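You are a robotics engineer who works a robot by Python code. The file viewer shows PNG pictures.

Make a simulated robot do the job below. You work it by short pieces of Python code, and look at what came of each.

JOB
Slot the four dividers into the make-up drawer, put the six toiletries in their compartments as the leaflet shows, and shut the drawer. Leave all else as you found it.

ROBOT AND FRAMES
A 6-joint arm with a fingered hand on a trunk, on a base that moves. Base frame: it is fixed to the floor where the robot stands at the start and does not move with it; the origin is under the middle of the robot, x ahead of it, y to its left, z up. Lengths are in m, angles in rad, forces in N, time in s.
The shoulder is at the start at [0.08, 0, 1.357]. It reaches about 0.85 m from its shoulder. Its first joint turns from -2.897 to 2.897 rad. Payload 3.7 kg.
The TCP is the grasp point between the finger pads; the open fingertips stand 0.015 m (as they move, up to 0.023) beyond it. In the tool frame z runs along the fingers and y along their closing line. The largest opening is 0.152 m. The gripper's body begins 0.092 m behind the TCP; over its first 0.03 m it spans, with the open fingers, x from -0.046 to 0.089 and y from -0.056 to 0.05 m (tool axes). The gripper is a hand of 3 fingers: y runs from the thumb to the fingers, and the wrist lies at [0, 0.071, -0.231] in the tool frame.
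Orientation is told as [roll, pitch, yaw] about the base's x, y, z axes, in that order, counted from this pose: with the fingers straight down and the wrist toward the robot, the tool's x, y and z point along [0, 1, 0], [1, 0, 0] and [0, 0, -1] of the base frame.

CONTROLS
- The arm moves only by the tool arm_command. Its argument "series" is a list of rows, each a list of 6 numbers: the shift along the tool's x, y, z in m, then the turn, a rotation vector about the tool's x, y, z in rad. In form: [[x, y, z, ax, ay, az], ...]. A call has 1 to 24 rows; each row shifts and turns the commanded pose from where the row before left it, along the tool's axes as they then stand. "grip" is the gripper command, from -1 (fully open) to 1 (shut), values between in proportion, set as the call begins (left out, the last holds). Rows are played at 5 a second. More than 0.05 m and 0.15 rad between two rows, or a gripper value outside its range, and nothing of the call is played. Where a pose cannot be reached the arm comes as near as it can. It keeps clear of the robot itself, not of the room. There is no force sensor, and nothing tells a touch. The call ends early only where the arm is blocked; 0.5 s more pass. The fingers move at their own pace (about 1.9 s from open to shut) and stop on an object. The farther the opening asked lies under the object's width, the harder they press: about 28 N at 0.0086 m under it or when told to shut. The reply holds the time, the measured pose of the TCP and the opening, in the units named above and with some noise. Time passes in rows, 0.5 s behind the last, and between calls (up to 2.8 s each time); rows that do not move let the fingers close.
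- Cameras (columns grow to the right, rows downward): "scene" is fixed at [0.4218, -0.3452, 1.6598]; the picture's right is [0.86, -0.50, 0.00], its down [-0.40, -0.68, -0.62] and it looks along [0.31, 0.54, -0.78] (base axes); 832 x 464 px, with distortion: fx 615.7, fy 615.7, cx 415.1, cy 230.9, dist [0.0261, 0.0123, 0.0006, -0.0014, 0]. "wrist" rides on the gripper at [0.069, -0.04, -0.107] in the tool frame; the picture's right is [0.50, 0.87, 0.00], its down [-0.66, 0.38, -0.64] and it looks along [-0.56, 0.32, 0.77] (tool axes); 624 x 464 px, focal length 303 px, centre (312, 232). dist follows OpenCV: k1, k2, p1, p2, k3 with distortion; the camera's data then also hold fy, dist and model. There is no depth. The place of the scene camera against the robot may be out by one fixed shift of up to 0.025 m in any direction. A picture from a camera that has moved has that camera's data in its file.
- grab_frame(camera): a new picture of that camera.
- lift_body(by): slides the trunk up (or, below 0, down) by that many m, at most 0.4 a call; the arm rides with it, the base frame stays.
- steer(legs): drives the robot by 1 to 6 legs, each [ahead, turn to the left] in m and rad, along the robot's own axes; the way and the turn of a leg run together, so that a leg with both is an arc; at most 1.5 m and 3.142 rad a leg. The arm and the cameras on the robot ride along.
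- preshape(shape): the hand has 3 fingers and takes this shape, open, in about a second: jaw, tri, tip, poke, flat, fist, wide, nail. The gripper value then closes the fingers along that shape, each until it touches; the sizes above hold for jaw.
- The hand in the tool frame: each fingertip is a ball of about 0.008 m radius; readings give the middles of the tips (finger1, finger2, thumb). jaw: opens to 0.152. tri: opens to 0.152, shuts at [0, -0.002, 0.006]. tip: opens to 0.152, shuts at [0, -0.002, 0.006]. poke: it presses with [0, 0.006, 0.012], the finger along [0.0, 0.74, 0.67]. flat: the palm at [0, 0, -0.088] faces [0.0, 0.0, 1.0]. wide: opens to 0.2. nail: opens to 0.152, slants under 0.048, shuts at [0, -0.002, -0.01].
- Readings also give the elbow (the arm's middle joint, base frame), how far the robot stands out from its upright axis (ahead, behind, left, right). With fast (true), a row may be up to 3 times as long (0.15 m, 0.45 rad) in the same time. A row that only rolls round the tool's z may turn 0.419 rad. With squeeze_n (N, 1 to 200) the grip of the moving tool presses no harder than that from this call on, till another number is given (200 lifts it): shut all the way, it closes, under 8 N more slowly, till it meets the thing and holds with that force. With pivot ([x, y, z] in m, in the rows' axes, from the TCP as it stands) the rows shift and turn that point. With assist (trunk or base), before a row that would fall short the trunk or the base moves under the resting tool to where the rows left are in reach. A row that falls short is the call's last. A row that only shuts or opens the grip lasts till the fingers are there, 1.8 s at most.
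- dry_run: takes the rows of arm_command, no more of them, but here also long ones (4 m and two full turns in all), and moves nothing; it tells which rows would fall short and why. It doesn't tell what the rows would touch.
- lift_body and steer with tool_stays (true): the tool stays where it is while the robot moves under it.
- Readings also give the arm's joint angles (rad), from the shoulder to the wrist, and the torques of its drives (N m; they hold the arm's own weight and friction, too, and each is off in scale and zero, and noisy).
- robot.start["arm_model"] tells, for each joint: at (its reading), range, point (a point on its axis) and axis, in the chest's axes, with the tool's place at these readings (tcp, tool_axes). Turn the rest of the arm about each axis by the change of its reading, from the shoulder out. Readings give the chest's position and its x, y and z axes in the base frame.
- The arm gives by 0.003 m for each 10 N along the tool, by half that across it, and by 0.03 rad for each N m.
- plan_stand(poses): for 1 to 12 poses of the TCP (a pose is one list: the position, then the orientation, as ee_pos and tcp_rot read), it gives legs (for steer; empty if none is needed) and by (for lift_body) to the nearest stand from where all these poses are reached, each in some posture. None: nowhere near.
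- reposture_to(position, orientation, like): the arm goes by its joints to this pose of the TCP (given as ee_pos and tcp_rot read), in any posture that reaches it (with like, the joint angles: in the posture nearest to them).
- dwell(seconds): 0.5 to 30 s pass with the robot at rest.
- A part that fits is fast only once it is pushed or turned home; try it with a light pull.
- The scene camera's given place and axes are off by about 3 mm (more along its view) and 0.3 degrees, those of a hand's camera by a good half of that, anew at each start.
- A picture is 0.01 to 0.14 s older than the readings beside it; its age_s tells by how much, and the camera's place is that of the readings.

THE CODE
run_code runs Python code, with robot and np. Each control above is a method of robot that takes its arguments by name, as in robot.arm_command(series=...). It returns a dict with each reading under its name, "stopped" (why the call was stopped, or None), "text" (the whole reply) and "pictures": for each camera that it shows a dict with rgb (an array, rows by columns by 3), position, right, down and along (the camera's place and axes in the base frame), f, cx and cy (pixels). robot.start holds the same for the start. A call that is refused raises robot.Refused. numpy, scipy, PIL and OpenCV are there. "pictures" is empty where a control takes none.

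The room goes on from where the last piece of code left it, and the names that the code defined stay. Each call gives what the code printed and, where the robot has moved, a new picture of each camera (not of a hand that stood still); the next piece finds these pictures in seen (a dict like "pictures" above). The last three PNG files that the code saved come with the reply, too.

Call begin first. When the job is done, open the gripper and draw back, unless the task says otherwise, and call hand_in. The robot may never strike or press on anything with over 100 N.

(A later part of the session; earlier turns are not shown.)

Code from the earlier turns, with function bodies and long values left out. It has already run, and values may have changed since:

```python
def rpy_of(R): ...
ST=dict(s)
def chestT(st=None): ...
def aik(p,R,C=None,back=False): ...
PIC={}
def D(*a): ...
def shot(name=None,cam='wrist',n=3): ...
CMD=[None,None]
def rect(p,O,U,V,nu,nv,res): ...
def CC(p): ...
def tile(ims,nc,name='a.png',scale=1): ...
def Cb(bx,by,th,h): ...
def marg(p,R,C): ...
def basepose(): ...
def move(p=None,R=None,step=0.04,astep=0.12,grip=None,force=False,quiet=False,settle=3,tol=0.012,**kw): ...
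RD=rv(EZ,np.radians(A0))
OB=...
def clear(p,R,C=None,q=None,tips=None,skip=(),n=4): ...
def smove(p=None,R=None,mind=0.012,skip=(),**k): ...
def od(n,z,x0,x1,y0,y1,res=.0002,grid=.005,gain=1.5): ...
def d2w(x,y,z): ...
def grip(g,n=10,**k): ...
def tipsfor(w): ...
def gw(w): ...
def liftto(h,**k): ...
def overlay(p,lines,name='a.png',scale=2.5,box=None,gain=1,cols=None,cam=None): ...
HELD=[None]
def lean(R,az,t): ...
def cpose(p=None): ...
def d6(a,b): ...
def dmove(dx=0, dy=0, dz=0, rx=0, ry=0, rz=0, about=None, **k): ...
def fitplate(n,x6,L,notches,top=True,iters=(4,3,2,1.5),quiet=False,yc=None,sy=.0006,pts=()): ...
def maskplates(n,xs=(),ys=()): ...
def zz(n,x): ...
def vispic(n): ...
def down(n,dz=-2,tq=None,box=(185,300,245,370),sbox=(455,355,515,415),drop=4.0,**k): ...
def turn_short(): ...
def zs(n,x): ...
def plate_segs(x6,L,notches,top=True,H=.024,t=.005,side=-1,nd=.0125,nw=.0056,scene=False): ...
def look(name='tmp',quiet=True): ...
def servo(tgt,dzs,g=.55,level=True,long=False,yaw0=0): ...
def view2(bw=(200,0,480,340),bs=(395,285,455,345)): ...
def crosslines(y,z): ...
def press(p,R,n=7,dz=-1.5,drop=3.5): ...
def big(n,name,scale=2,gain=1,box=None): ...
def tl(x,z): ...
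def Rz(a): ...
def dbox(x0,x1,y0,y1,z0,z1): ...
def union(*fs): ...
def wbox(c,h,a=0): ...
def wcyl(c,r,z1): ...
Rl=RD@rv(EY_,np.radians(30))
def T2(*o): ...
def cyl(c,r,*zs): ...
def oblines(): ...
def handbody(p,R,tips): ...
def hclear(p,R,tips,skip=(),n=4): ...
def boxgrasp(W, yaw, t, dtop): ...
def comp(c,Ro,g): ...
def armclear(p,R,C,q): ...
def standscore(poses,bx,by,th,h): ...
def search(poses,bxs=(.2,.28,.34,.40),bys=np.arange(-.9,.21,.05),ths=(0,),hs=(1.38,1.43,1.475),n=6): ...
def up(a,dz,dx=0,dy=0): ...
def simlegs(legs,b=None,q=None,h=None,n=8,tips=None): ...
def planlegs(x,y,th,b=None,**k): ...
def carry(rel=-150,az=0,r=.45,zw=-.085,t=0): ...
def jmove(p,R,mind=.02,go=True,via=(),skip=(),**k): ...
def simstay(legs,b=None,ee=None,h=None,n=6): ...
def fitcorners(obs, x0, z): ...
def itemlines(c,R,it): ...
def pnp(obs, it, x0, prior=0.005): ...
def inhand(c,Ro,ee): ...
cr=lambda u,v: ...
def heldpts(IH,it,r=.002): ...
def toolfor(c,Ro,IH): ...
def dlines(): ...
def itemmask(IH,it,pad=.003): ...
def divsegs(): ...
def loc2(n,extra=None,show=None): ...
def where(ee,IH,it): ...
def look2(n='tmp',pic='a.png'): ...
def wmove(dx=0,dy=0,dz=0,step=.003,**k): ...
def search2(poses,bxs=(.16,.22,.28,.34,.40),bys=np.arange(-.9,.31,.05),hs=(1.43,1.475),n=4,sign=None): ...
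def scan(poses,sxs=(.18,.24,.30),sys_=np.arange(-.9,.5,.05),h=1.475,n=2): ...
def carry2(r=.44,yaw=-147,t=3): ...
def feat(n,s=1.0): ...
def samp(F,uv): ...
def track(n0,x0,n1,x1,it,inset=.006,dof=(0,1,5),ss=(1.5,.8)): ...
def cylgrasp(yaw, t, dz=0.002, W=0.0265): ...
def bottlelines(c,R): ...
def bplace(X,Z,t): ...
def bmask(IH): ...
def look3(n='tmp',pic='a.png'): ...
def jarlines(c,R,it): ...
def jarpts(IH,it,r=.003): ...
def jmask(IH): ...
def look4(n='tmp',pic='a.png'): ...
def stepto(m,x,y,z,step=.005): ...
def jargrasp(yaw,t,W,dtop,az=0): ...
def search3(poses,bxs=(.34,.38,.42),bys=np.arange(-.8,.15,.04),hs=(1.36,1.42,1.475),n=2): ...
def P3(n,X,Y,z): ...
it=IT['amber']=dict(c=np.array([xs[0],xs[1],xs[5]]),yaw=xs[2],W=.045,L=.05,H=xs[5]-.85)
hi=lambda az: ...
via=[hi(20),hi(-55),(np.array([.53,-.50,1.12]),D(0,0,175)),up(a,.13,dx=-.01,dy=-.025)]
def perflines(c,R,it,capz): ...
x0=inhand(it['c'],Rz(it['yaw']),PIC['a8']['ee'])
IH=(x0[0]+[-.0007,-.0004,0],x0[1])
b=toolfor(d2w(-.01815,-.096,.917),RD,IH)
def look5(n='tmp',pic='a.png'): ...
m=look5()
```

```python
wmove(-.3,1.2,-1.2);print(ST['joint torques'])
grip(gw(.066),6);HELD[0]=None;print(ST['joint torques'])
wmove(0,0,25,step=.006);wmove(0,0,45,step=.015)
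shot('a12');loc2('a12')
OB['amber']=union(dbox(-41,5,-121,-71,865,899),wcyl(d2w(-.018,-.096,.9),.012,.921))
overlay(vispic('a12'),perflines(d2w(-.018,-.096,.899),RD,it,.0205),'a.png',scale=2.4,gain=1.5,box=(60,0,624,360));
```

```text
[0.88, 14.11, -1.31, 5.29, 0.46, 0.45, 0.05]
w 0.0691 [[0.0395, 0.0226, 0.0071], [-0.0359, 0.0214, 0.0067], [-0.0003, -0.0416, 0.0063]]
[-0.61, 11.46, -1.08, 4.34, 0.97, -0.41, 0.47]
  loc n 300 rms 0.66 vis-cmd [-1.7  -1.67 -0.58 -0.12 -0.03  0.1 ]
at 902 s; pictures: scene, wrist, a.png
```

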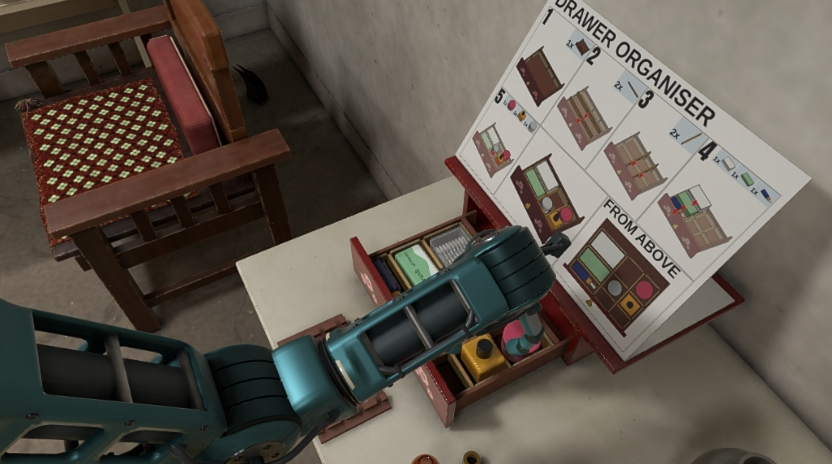

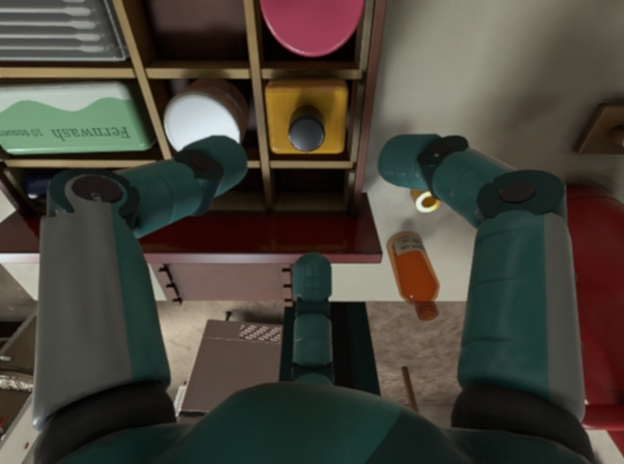

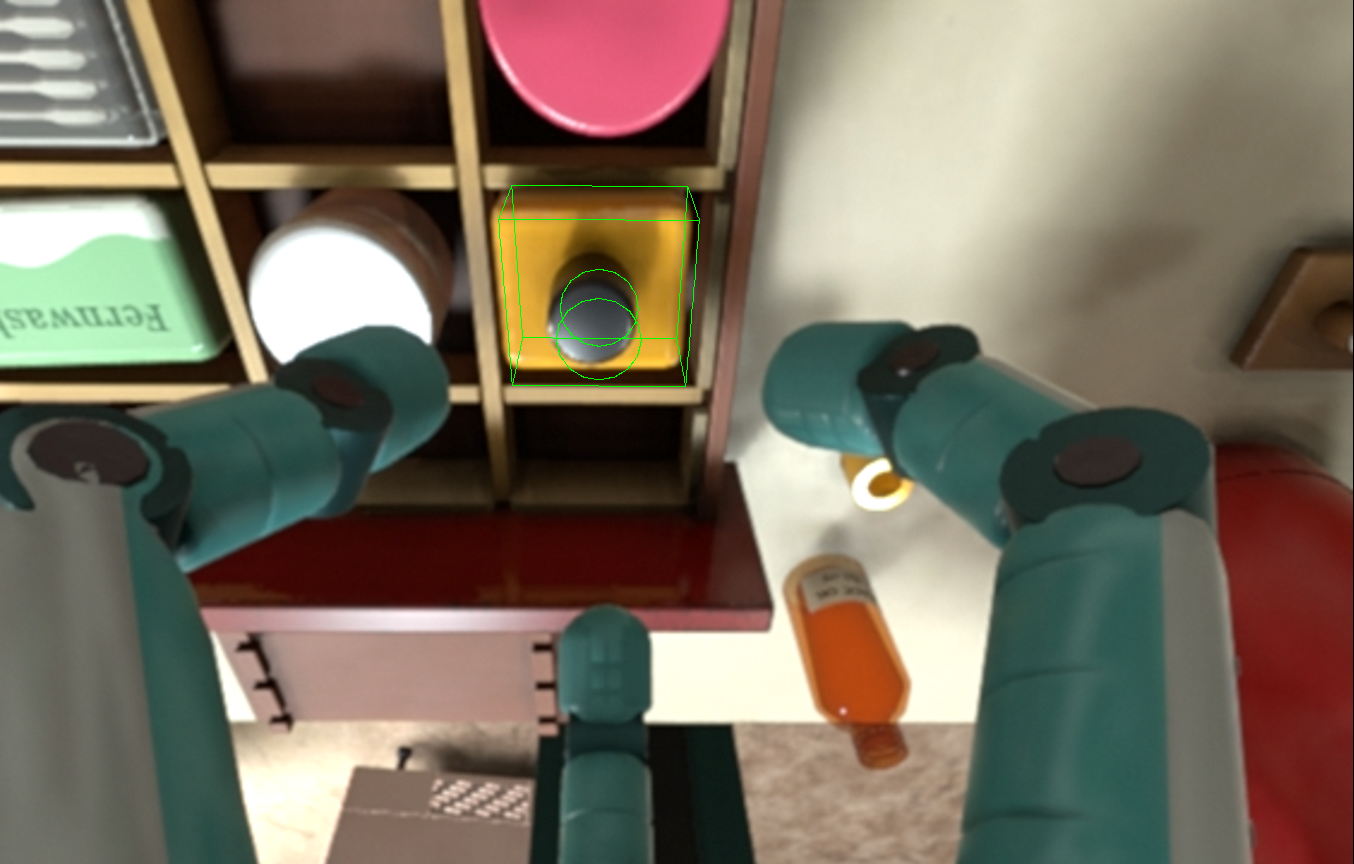

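```python
grip(gw(.14),3)
jmove(np.array([.66,.04,1.12]),lean(D(0,0,235),5,12),via=[(CMD[0]+[0,0,.04],CMD[1])],mind=.015)
shot('fin1');loc2('fin1');shot('fins','scene')
im=od(vispic('fin1'),.89,-.11,.10,-.15,.15,res=.00035,grid=0,gain=1.5)
O=d2w(.120,-.001,.953)+Rl@[0,-.058,.113];im2,_=rect(CC('s0'),O,-RD[:,1],-Rl[:,2],im.shape[1],im.shape[0],.000155)
tile([im,im2],2,'a.png')
```

```text
w 0.1397 [[0.0684, 0.0389, 0.0062], [-0.0685, 0.0391, 0.0064], [0.0002, -0.0785, 0.0064]]
q [-0.28  0.37  0.    2.04  0.44 -1.65  2.53] clear [(0.05, 'fing', 'front'), (0.085, 'fing', 'brown'), (0.086, 'fing', 'jar')] max tilt 12
err mm [-1.4  0.5 -0.7] deg [0.19 0.18 0.25] t 905.8 ee [0.6586, 0.0405, 1.1193] rpy deg [   9.      7.73 -124.16] w 0.1397 q [-0.271, 0.37, 0.0, 2.039, 0.454, -1.656, 2.531] chest [0.1428, -0.0857, 1.4708] base [0.1432, -0.0875, -0.078]
  loc n 292 rms 0.81 vis-cmd [-1.16 -1.23 -2.09  0.26  0.25  0.32]
at 906 s; pictures: scene, wrist, a.png
```

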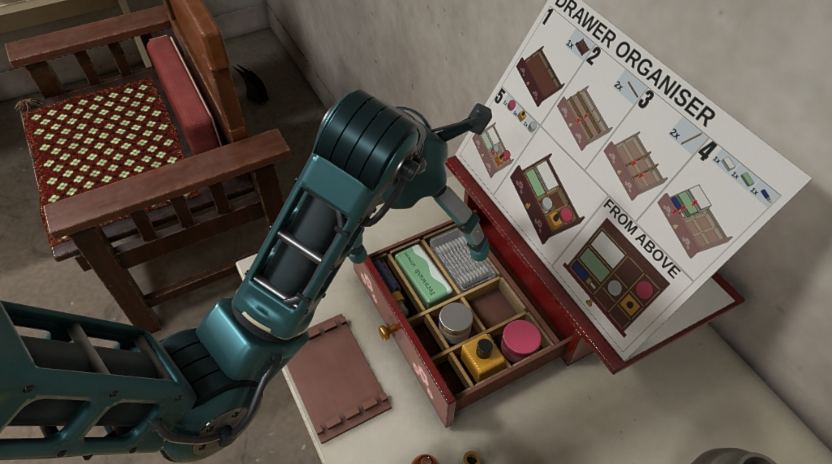

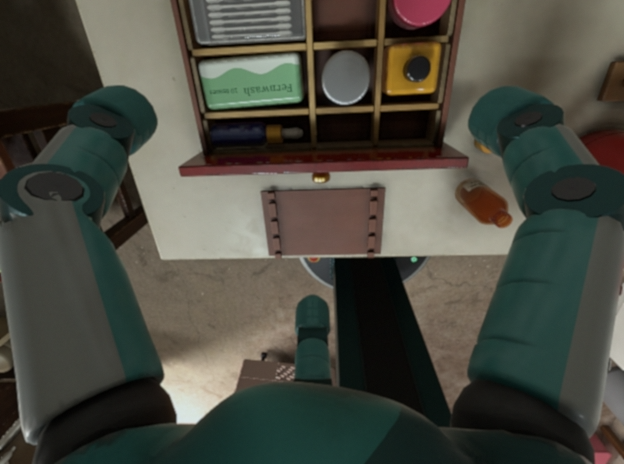

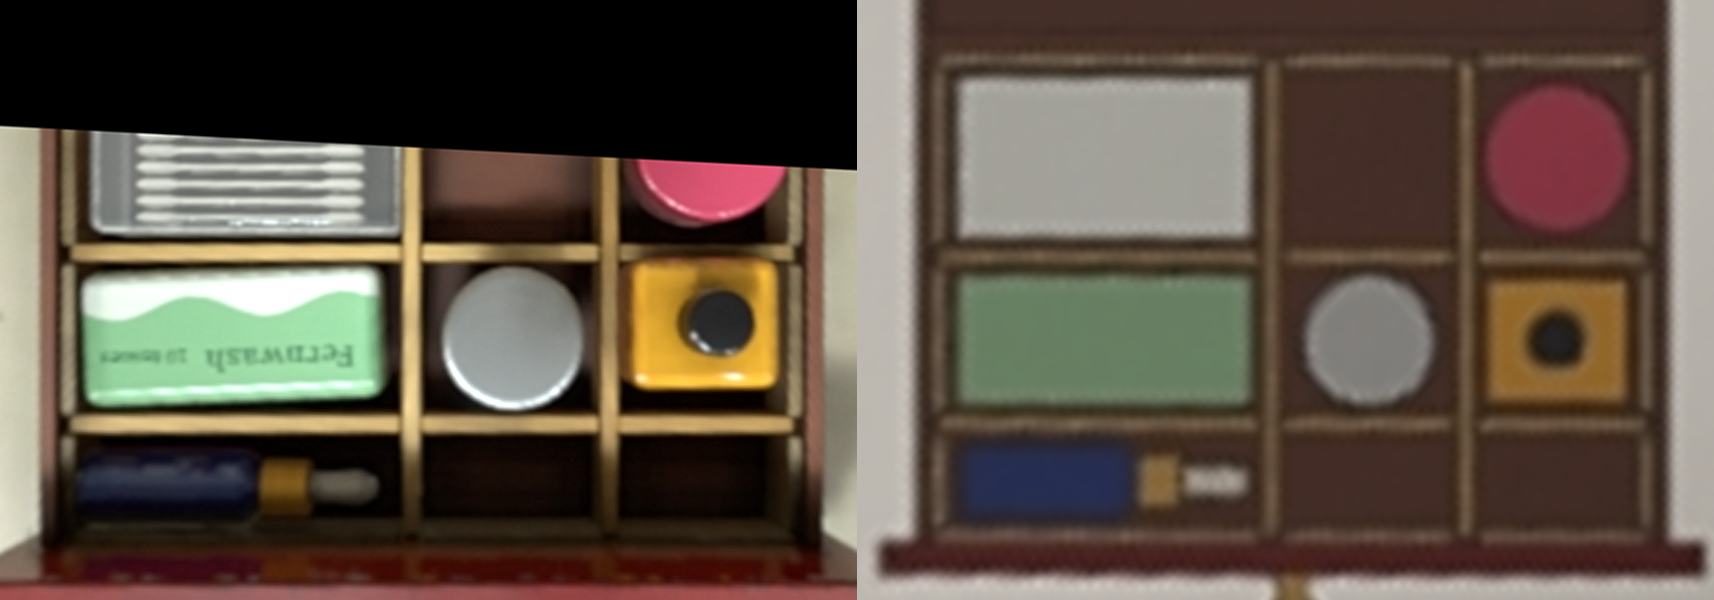

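```python
ims=[od(p_,z,-.06,.09,-.135,.01,res=.00035,grid=.01,gain=1.4) for z in(.899,.9195) for p_ in('fins',vispic('fin1'),vispic('a12'))]
tile(ims,3,'a.png',1.35)
```

```text
at 906 s; pictures: a.png
```

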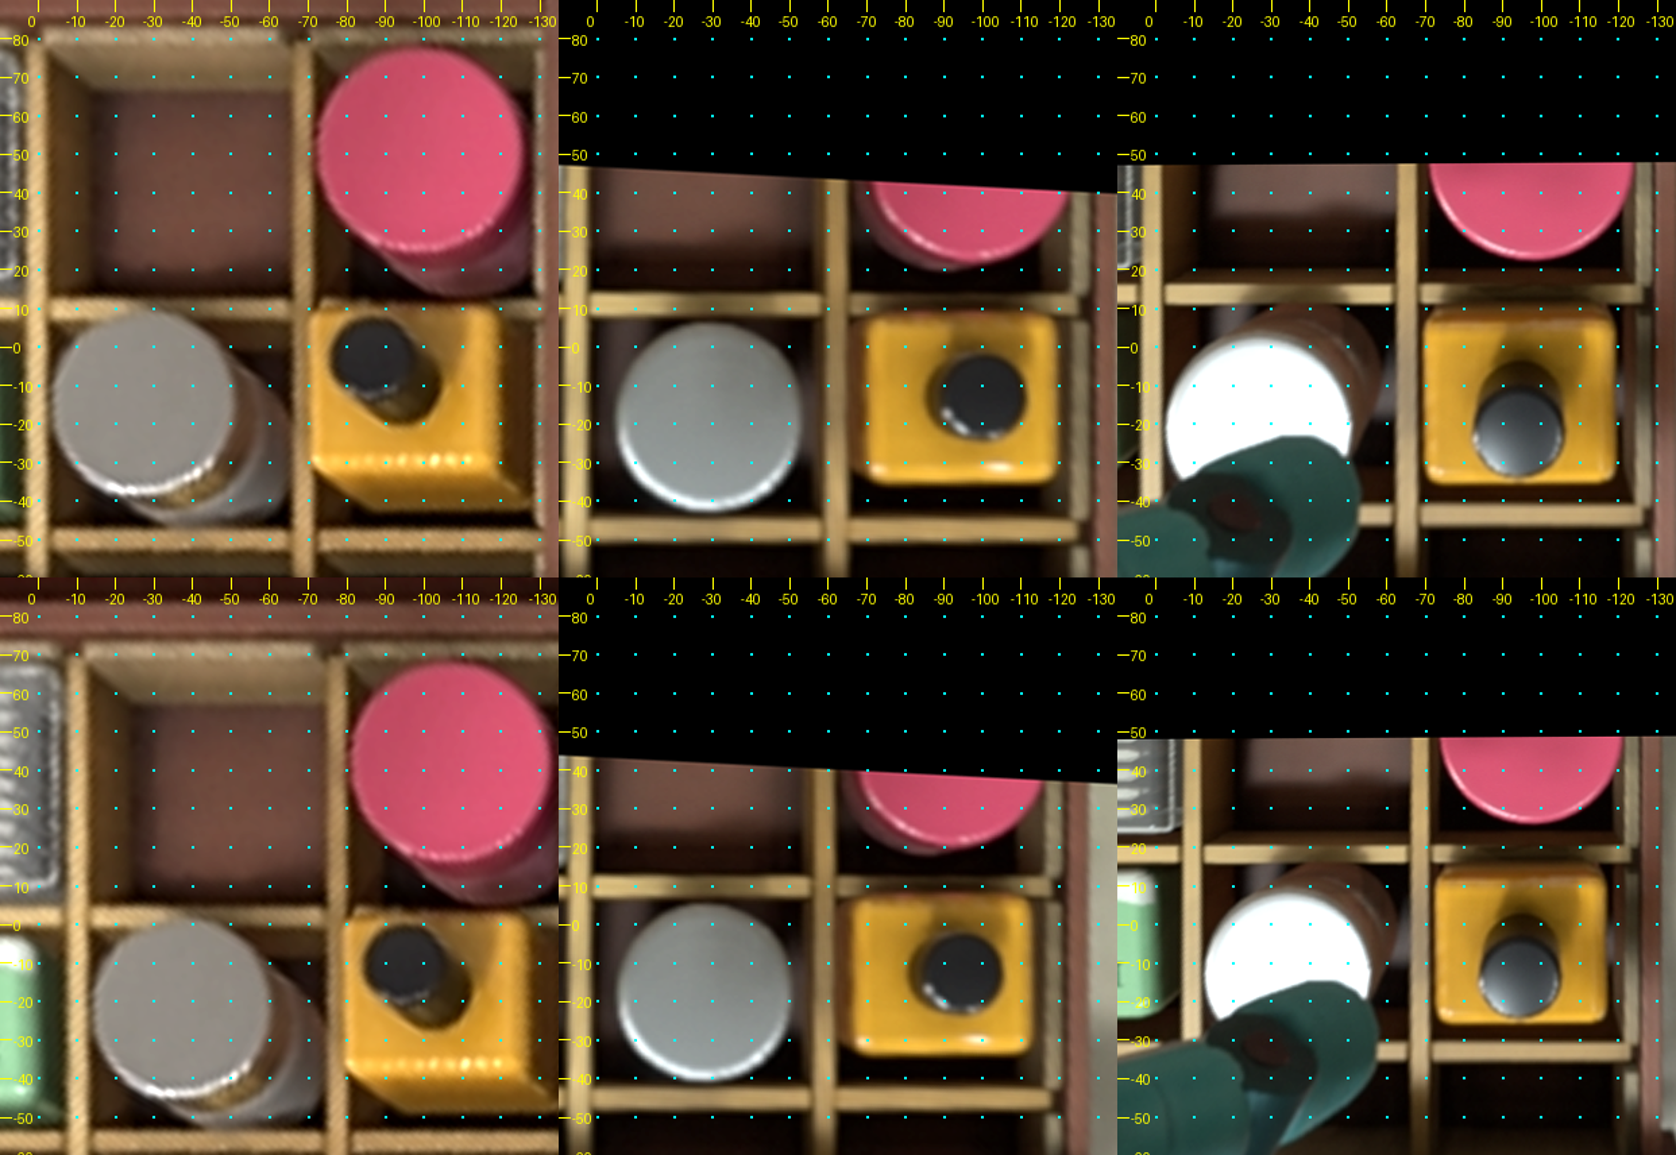

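```python
shut=tipsfor(0)
def pushpose(X,yaw,t,y=.032,z=.905):
    R=lean(RD@D(0,0,yaw),-1.9,t);T=shut@R.T@RD
    i=T[:,0].argmax();return d2w(X-.008-T[i,0],y-T[:,1].mean(),z-T[i,2]),R
def moved(s):
    return {'front':dbox(-102+s,-90+s,-146,143,860,940),'knob':dbox(-129+s,-102+s,-13,10,888,912)}
bx,by,th=basepose();res=[]
for t in(50,60):
  for yaw in range(0,360,30):
    Ps=[pushpose(X,yaw,t) for X in(-.125,-.05,.03,.105)]
    for h in(1.27,1.32,1.37,1.42):
        s=standscore(Ps,bx,by,np.degrees(th),h)
        if s[0]<=0: continue
        q=np.array([aik(*P_,Cb(bx,by,th,h))[0][1] for P_ in Ps])
        if q[:,6].min()<0<q[:,6].max() and np.ptp(q[:,6])>3: continue
        res.append((round(float(s[0]),2),t,yaw,h,q[0].round(1).tolist(),q[-1].round(1).tolist()))
for r_ in sorted(res)[::-1][:14]: print(r_)
print(ST['joint angles'])
```

```text
(2.77, 60, 180, 1.32, [-1.0, -0.2, 0.0, 1.8, -1.8, -1.0, -1.5], [-0.5, 0.3, 0.0, 1.2, -2.0, -0.5, -1.1])
(2.54, 50, 150, 1.32, [-1.0, -0.1, 0.0, 1.9, -1.4, -1.3, -1.4], [-0.6, 0.4, 0.0, 1.3, -1.4, -0.9, -1.3])
(2.42, 60, 150, 1.32, [-1.1, -0.1, 0.0, 1.8, -1.7, -1.4, -1.2], [-0.6, 0.4, 0.0, 1.1, -1.7, -0.9, -1.0])
(2.33, 60, 150, 1.27, [-1.1, -0.1, 0.0, 2.0, -1.6, -1.4, -1.4], [-0.6, 0.4, 0.0, 1.4, -1.6, -0.9, -1.2])
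(2.3, 50, 180, 1.32, [-1.0, -0.2, 0.0, 2.0, -1.4, -1.0, -1.8], [-0.5, 0.3, 0.0, 1.3, -1.4, -0.5, -1.8])
(2.28, 50, 180, 1.37, [-1.0, -0.2, 0.0, 1.8, -1.6, -0.9, -1.6], [-0.5, 0.3, 0.0, 1.1, -1.8, -0.5, -1.3])
(2.17, 60, 300, 1.37, [-0.6, -0.3, 0.0, 2.0, 0.2, -0.9, 1.3], [-0.3, 0.4, 0.0, 1.3, 0.5, -0.9, 0.9])
(2.11, 60, 180, 1.27, [-1.0, -0.2, 0.0, 2.0, -1.6, -1.0, -1.7], [-0.5, 0.3, 0.0, 1.4, -1.7, -0.5, -1.5])
(2.1, 60, 330, 1.37, [-0.7, -0.2, 0.0, 2.0, 0.0, -1.3, 1.0], [-0.4, 0.4, 0.0, 1.2, 0.2, -1.2, 0.7])
(2.09, 50, 270, 1.37, [-0.6, -0.3, 0.0, 2.0, 0.4, -0.8, 1.7], [-0.3, 0.4, 0.0, 1.3, 0.7, -0.8, 1.2])
(2.07, 50, 240, 1.37, [-0.7, -0.3, 0.0, 2.0, -0.1, -0.4, 2.5], [-0.3, 0.3, 0.0, 1.3, 0.9, -0.4, 1.5])
(1.97, 50, 300, 1.37, [-0.6, -0.2, 0.0, 2.1, 0.3, -1.2, 1.3], [-0.3, 0.5, 0.0, 1.2, 0.5, -1.1, 1.0])
(1.96, 60, 270, 1.37, [-0.7, -0.3, 0.0, 2.0, 0.3, -0.5, 1.6], [-0.3, 0.3, 0.0, 1.2, 0.9, -0.6, 1.0])
(1.88, 50, 150, 1.27, [-1.0, -0.1, 0.0, 2.1, -1.4, -1.4, -1.6], [-0.6, 0.4, 0.0, 1.4, -1.3, -0.9, -1.6])
[-0.271, 0.37, 0.0, 2.039, 0.454, -1.656, 2.531]
at 906 s; pictures: none, as the robot has not moved
```

```python
OB0=dict(OB);inner=('drawer','div','swab','green','blue','jar','pink','amber')
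for t,yaw in((60,300),(60,270),(55,270),(60,330),(55,240)):
    print(t,yaw)
    for X in(-.102,0,.105):
        OB.update(moved(X*1000+102));P_=pushpose(X,yaw,t,y=.04)
        print('   ',X,hclear(*P_,shut,inner,5))
OB.update(OB0)
```

```text
60 300
    -0.102 [(0.0, 'fing', 'front'), (4.8, 'fing', 'knob'), (26.0, 'fing', 'rack'), (36.6, 'fing', 'table'), (45.6, 'palm', 'rack')]
    0 [(0.0, 'fing', 'front'), (4.8, 'fing', 'knob'), (36.6, 'fing', 'table'), (57.4, 'palm', 'rack'), (60.4, 'wrist', 'rack')]
    0.105 [(-3.0, 'fing', 'case'), (0.0, 'fing', 'front'), (4.8, 'fing', 'knob'), (29.7, 'fing', 'leaflet'), (36.6, 'fing', 'table')]
60 270
    -0.102 [(0.0, 'fing', 'front'), (11.1, 'fing', 'rack'), (12.9, 'fing', 'knob'), (27.1, 'fing', 'table'), (46.5, 'palm', 'rack')]
    0 [(-0.0, 'fing', 'front'), (12.9, 'fing', 'knob'), (27.1, 'fing', 'table'), (58.5, 'palm', 'rack'), (61.5, 'wrist', 'rack')]
    0.105 [(-3.0, 'fing', 'case'), (-0.0, 'fing', 'front'), (12.9, 'fing', 'knob'), (27.1, 'fing', 'table'), (32.1, 'fing', 'leaflet')]
55 270
    -0.102 [(0.0, 'fing', 'front'), (13.2, 'fing', 'knob'), (16.9, 'fing', 'rack'), (32.9, 'fing', 'table'), (56.5, 'palm', 'rack')]
    0 [(0.0, 'fing', 'front'), (13.2, 'fing', 'knob'), (32.9, 'fing', 'table'), (63.4, 'palm', 'knob'), (69.9, 'palm', 'rack')]
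    0.105 [(-3.0, 'fing', 'case'), (-0.0, 'fing', 'front'), (13.2, 'fing', 'knob'), (28.6, 'fing', 'leaflet'), (32.9, 'fing', 'table')]
60 330
    -0.102 [(-2.0, 'fing', 'knob'), (0.0, 'fing', 'front'), (11.1, 'fing', 'rack'), (27.1, 'fing', 'table'), (46.5, 'palm', 'rack')]
    0 [(-2.0, 'fing', 'knob'), (0.0, 'fing', 'front'), (27.1, 'fing', 'table'), (58.5, 'palm', 'rack'), (61.5, 'wrist', 'rack')]
    0.105 [(-3.0, 'fing', 'case'), (-2.0, 'fing', 'knob'), (0.0, 'fing', 'front'), (27.1, 'fing', 'table'), (32.1, 'fing', 'leaflet')]
55 240
    -0.102 [(0.0, 'fing', 'front'), (6.0, 'fing', 'knob'), (14.1, 'fing', 'rack'), (30.1, 'fing', 'table'), (58.9, 'palm', 'rack')]
    0 [(0.0, 'fing', 'front'), (6.0, 'fing', 'knob'), (30.1, 'fing', 'table'), (63.4, 'palm', 'knob'), (71.2, 'palm', 'front')]
    0.105 [(-3.0, 'fing', 'case'), (-0.0, 'fing', 'front'), (6.0, 'fing', 'knob'), (30.1, 'fing', 'table'), (36.2, 'fing', 'leaflet')]
at 906 s; pictures: none, as the robot has not moved
```

```python
pp=lambda X:pushpose(X,285,55,y=.04,z=.906)
grip(1,9,squeeze_n=15)
v1=up(pp(-.122),.13,dx=-.005)
print([round(float(marg(*P_,Cb(*basepose(),1.38))),2) for P_ in(v1,pp(-.122),pp(0),pp(.11))])
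jmove(*v1,mind=.03)
liftto(1.38,tool_stays=True)
smove(*pp(-.122),step=.025,mind=.008);print(ST['joint torques'])
```

```text
w 0.0002 [[0.0049, 0.003, 0.0075], [-0.0053, 0.0033, 0.0065], [-0.0002, -0.0071, 0.0065]]
[0.16, 0.58, 0.91, 0.66]
q [-0.64 -0.24  0.    2.13  0.26 -0.97  1.52] clear [(0.082, 'fing', 'front'), (0.11, 'fing', 'knob'), (0.13, 'fing', 'drawer')] max tilt 55
err mm [-0.9  0.2 -0. ] deg [-0.   -0.14 -0.  ] t 915.5 ee [0.5802, 0.0838, 1.0331] rpy deg [ 54.2  -12.26 -83.19] w 0.0002 q [-0.642, -0.246, 0.0, 2.136, 0.265, -0.963, 1.517] chest [0.1427, -0.0852, 1.4708] base [0.1432, -0.0875, -0.078]
t 918.1 ee [0.58, 0.0841, 1.0322] rpy deg [ 54.09 -12.09 -83.19] w 0.0002 q [-0.644, -0.141, 0.0, 2.405, 0.223, -1.326, 1.618] chest [0.1427, -0.0843, 1.383] base [0.1431, -0.0875, -0.078]
clear [(0.019, 'fing', 'knob'), (0.02, 'fing', 'front')]
err mm [-0.9 -1.9 -1.4] deg [ 0.22 -0.06 -0.01] t 919.9 ee [0.5852, 0.0817, 0.9017] rpy deg [ 54.14 -12.03 -83.19] w 0.0002 q [-0.627, -0.25, 0.0, 1.974, 0.321, -0.81, 1.436] chest [0.1426, -0.0844, 1.383] base [0.1431, -0.0875, -0.078]
[1.57, 4.26, -1.08, 5.69, 0.15, 1.19, -0.15]
at 920 s; pictures: scene, wrist
```

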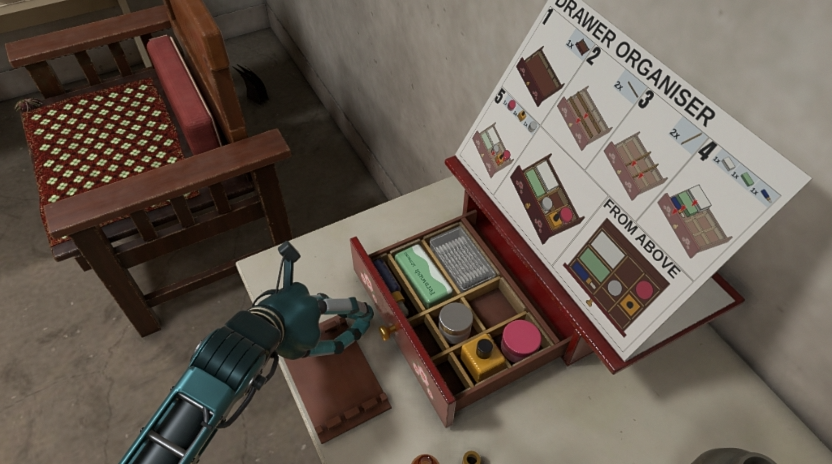

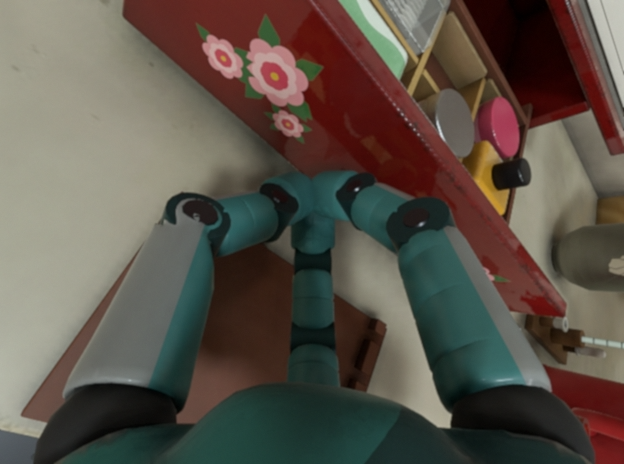

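```python
def pushto(X,step=.003):
    move(*pp(X),step=step,quiet=True,force=True,settle=3);print(round(X*1000),d6(cpose(),CMD)[:3],ST['joint torques'],ST['fingertips'][0])
for X in(-.108,-.101,-.096,-.090,-.080): pushto(X)
```

```text
-108 [ 0.14 -2.88 -0.14] [0.81, 4.39, -1.32, 5.49, 0.06, 1.31, -0.07] [0.0049, 0.003, 0.0075]
-101 [-0.15 -1.08 -0.58] [1.63, 6.43, -0.93, 5.45, -0.02, 1.8, -0.28] [0.0049, 0.003, 0.0075]
-96 [-0.74 -1.73  0.81] [2.14, 5.95, -1.07, 5.73, -0.22, 1.82, -0.23] [0.0049, 0.003, 0.0075]
-90 [-0.97 -1.92  0.77] [2.04, 6.39, -1.29, 5.78, -0.19, 1.88, -0.22] [0.0049, 0.003, 0.0075]
-80 [-3.25 -1.23  0.3 ] [2.21, 6.79, -1.11, 5.76, -0.24, 1.96, -0.2] [0.0049, 0.003, 0.0075]
at 927 s; pictures: scene, wrist
```

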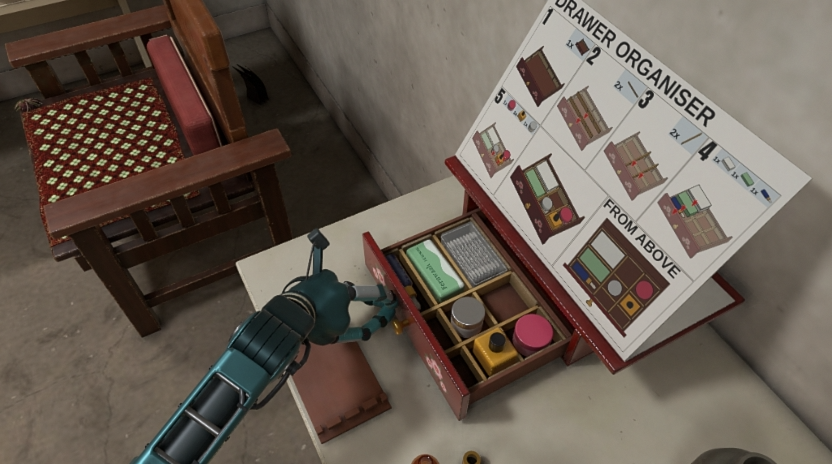

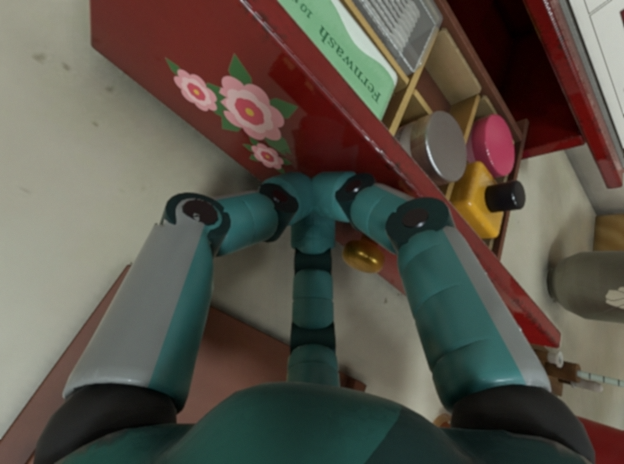

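```python
for X in np.arange(-.06,.061,.02):
    pushto(X,.005)
    if ST['joint torques'][5]>3.0: print('resistance');break
```

```text
-60 [-2.08 -1.15  0.52] [1.9, 7.79, -1.32, 6.1, -0.12, 1.94, -0.26] [0.0049, 0.003, 0.0075]
-40 [-1.96 -0.99  0.78] [2.23, 8.7, -1.2, 5.74, -0.11, 1.91, -0.26] [0.0049, 0.003, 0.0075]
-20 [-2.3  -0.66  0.72] [1.26, 9.73, -1.26, 5.97, 0.14, 1.84, -0.3] [0.0049, 0.003, 0.0075]
0 [-1.54 -0.71  1.05] [1.29, 10.38, -1.21, 5.98, 0.19, 1.8, -0.32] [0.0049, 0.003, 0.0075]
20 [-1.85 -0.78 -0.86] [2.17, 10.95, -1.27, 6.22, -0.13, 1.99, -0.25] [0.0049, 0.003, 0.0075]
40 [-2.   -1.02  0.75] [1.88, 12.82, -1.12, 6.48, 0.08, 2.15, -0.4] [0.0049, 0.003, 0.0075]
60 [-1.74 -1.81  1.48] [2.01, 13.55, -1.32, 6.2, 0.05, 2.09, -0.35] [0.0049, 0.003, 0.0075]
at 938 s; pictures: scene, wrist
```

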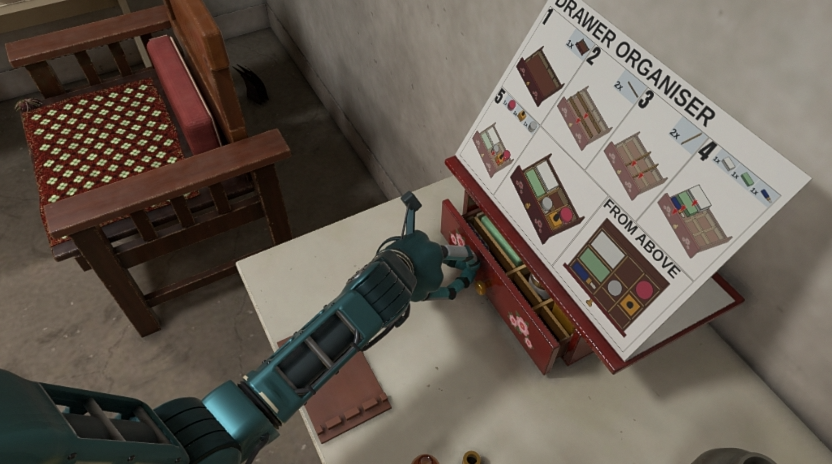

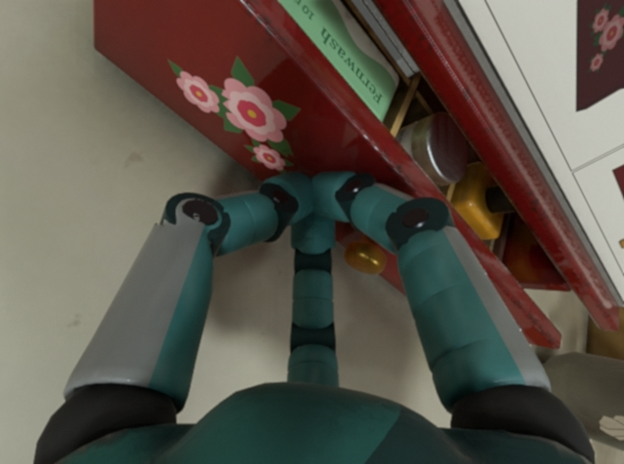

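```python
for X in [.075,.085]+list(np.arange(.088,.1141,.002)):
    pushto(X,.004 if X<.086 else .002)
    if ST['joint torques'][5]>3.1: print('stop met');break
```

```text
75 [-1.41 -1.18  0.22] [1.87, 14.06, -1.24, 6.52, 0.1, 2.16, -0.37] [0.0049, 0.003, 0.0075]
85 [-2.99 -0.09  0.9 ] [1.79, 14.8, -1.18, 6.54, 0.09, 2.17, -0.41] [0.0049, 0.003, 0.0075]
88 [-0.82 -0.29  0.58] [2.23, 14.51, -1.18, 5.88, 0.05, 2.01, -0.31] [0.0049, 0.003, 0.0075]
90 [-2.13 -2.11 -0.42] [2.35, 14.57, -0.93, 6.38, 0.04, 2.12, -0.31] [0.0049, 0.003, 0.0075]
92 [-4.32 -0.68  1.5 ] [2.32, 15.99, -1.28, 6.66, 0.05, 2.66, -0.55] [0.0049, 0.003, 0.0075]
94 [-6.13 -0.6   1.54] [2.02, 17.8, -1.32, 6.87, 0.05, 3.2, -0.75] [0.0048, 0.0031, 0.0063]
stop met
at 945 s; pictures: scene, wrist
```

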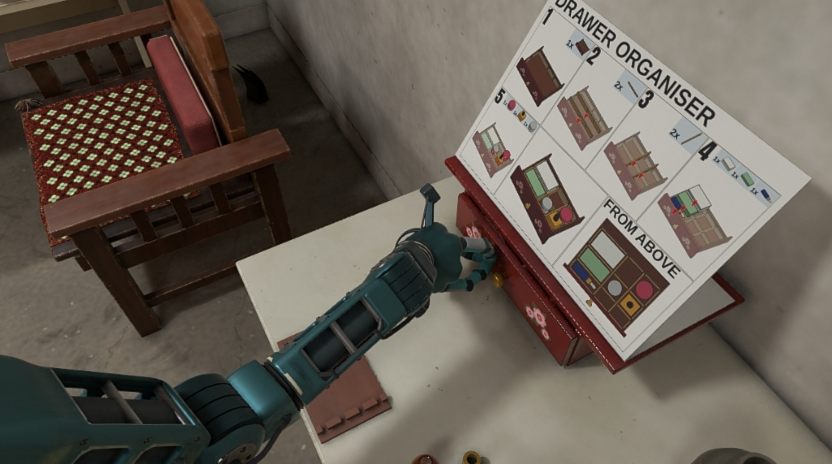

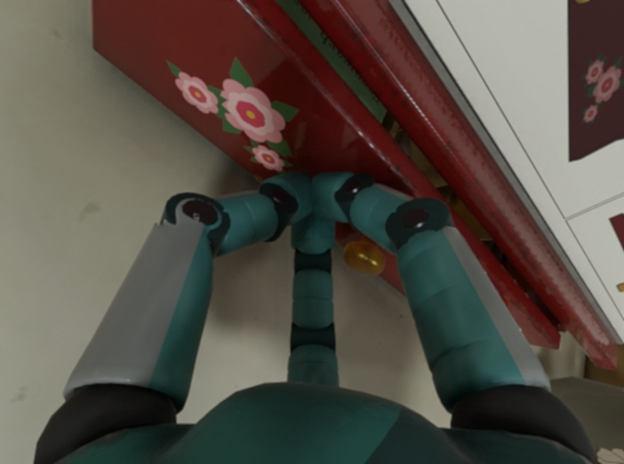

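```python
print(list(OB.keys()))
r=pushto(.06,.005)
```

```text
['flask', 'handle', 'steel', 'brown', 'leaflet', 'case', 'front', 'table', 'wall', 'knob', 'rack', 'drawer', 'div', 'brush', 'gdrop', 'leaflet2', 'gold', 'swab', 'green', 'blue', 'jar', 'pink', 'amber']
60 [0.2  0.61 0.58] [1.36, 10.89, -1.38, 5.83, 0.28, 1.02, -0.14] [0.0046, 0.003, 0.007]
at 947 s; pictures: scene, wrist
```

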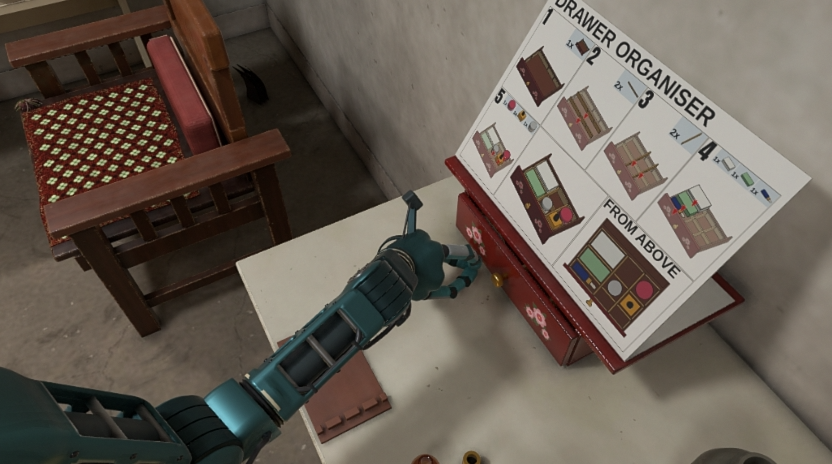

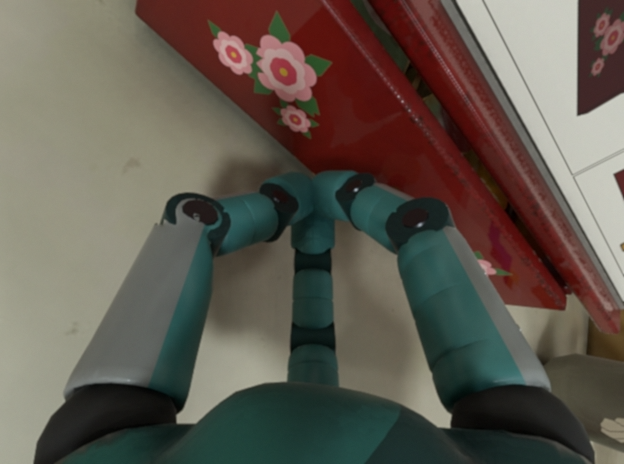

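```python
shot('shut_s','scene',5);shot('shut_w','wrist',5)
big('shut_s','a.png',scale=7,gain=1.8,box=(520,290,660,390))
big('shut_s','b.png',scale=7,gain=1.8,box=(430,140,540,240))
big('shut_w','c.png',scale=3,gain=1.8,box=(300,0,624,340))
```

```text
at 947 s; pictures: a.png, b.png, c.png
```

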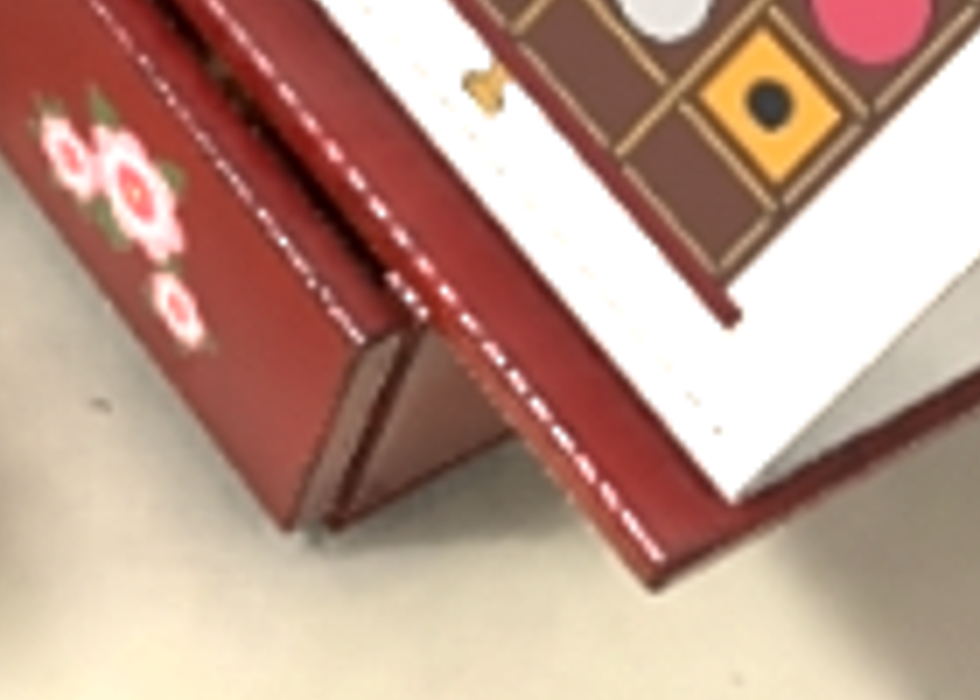

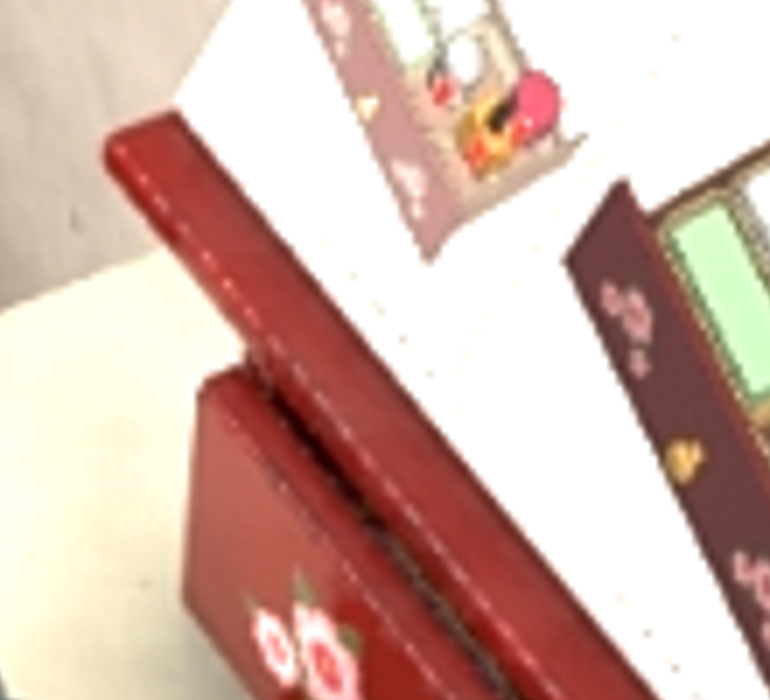

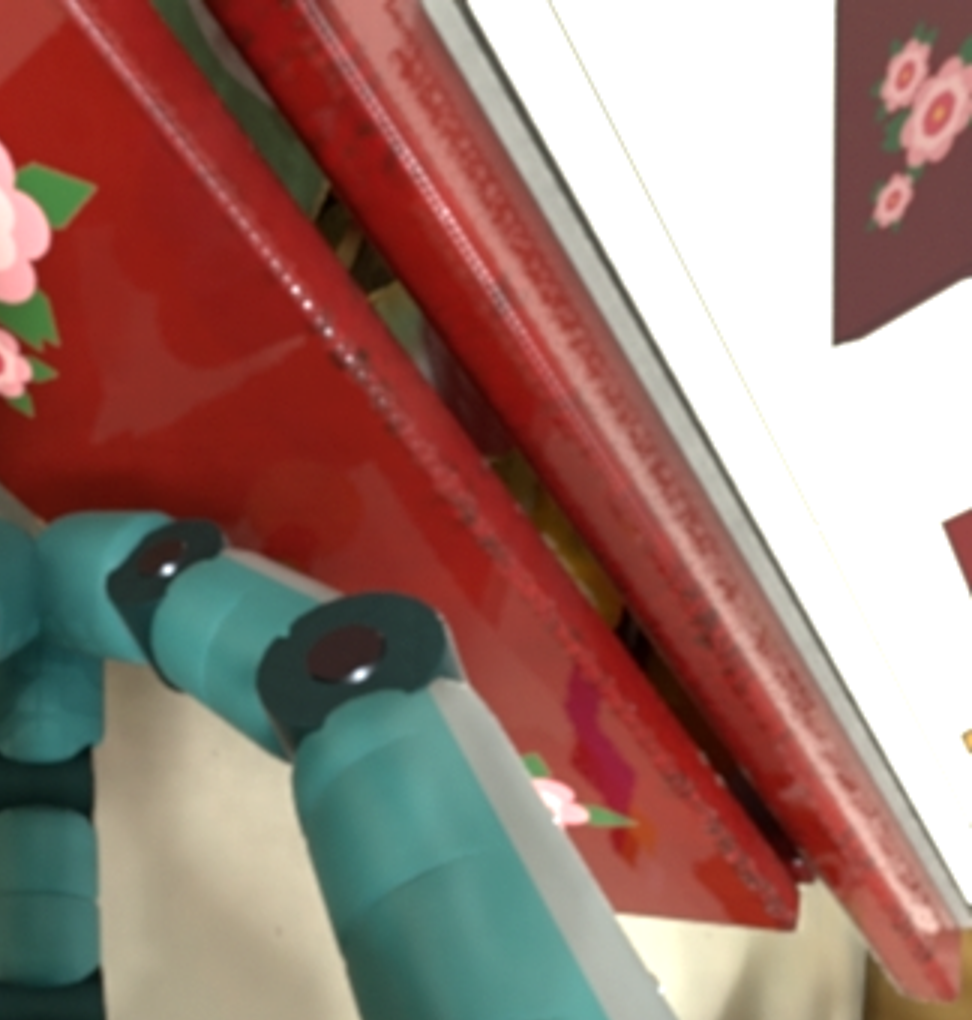

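```python
def L(a,b): return (d2w(*(np.array(a)/1000)),d2w(*(np.array(b)/1000)))
ls=[L((90,-146,860),(90,-146,940)),L((102,-146,860),(102,-146,940)),L((90,-146,940),(90,143,940)),L((102,-146,940),(102,143,940)),L((102,-151,850),(102,-151,942)),L((102,-151,850),(200,-151,850)),L((102,-190,954),(102,190,954)),L((90,-146,860),(90,143,860))]
cols=[(0,255,0)]*4+[(0,255,255)]*3+[(0,255,0)]
overlay('shut_s',ls,'a.png',scale=8,gain=1.8,box=(535,305,645,385),cols=cols)
overlay('shut_w',ls,'b.png',scale=2,gain=1.5,cols=cols)
OB.update(moved(192))
for k in ['drawer','div','swab','green','blue','jar','pink','amber']: OB.pop(k)
print(clear(*CMD,n=6))
```

```text
[(0.022, 'fing', 'knob'), (0.031, 'fing', 'front'), (0.038, 'fing', 'table'), (0.043, 'fing', 'case'), (0.072, 'fing', 'leaflet'), (0.073, 'palm', 'table')]
at 947 s; pictures: a.png, b.png
```

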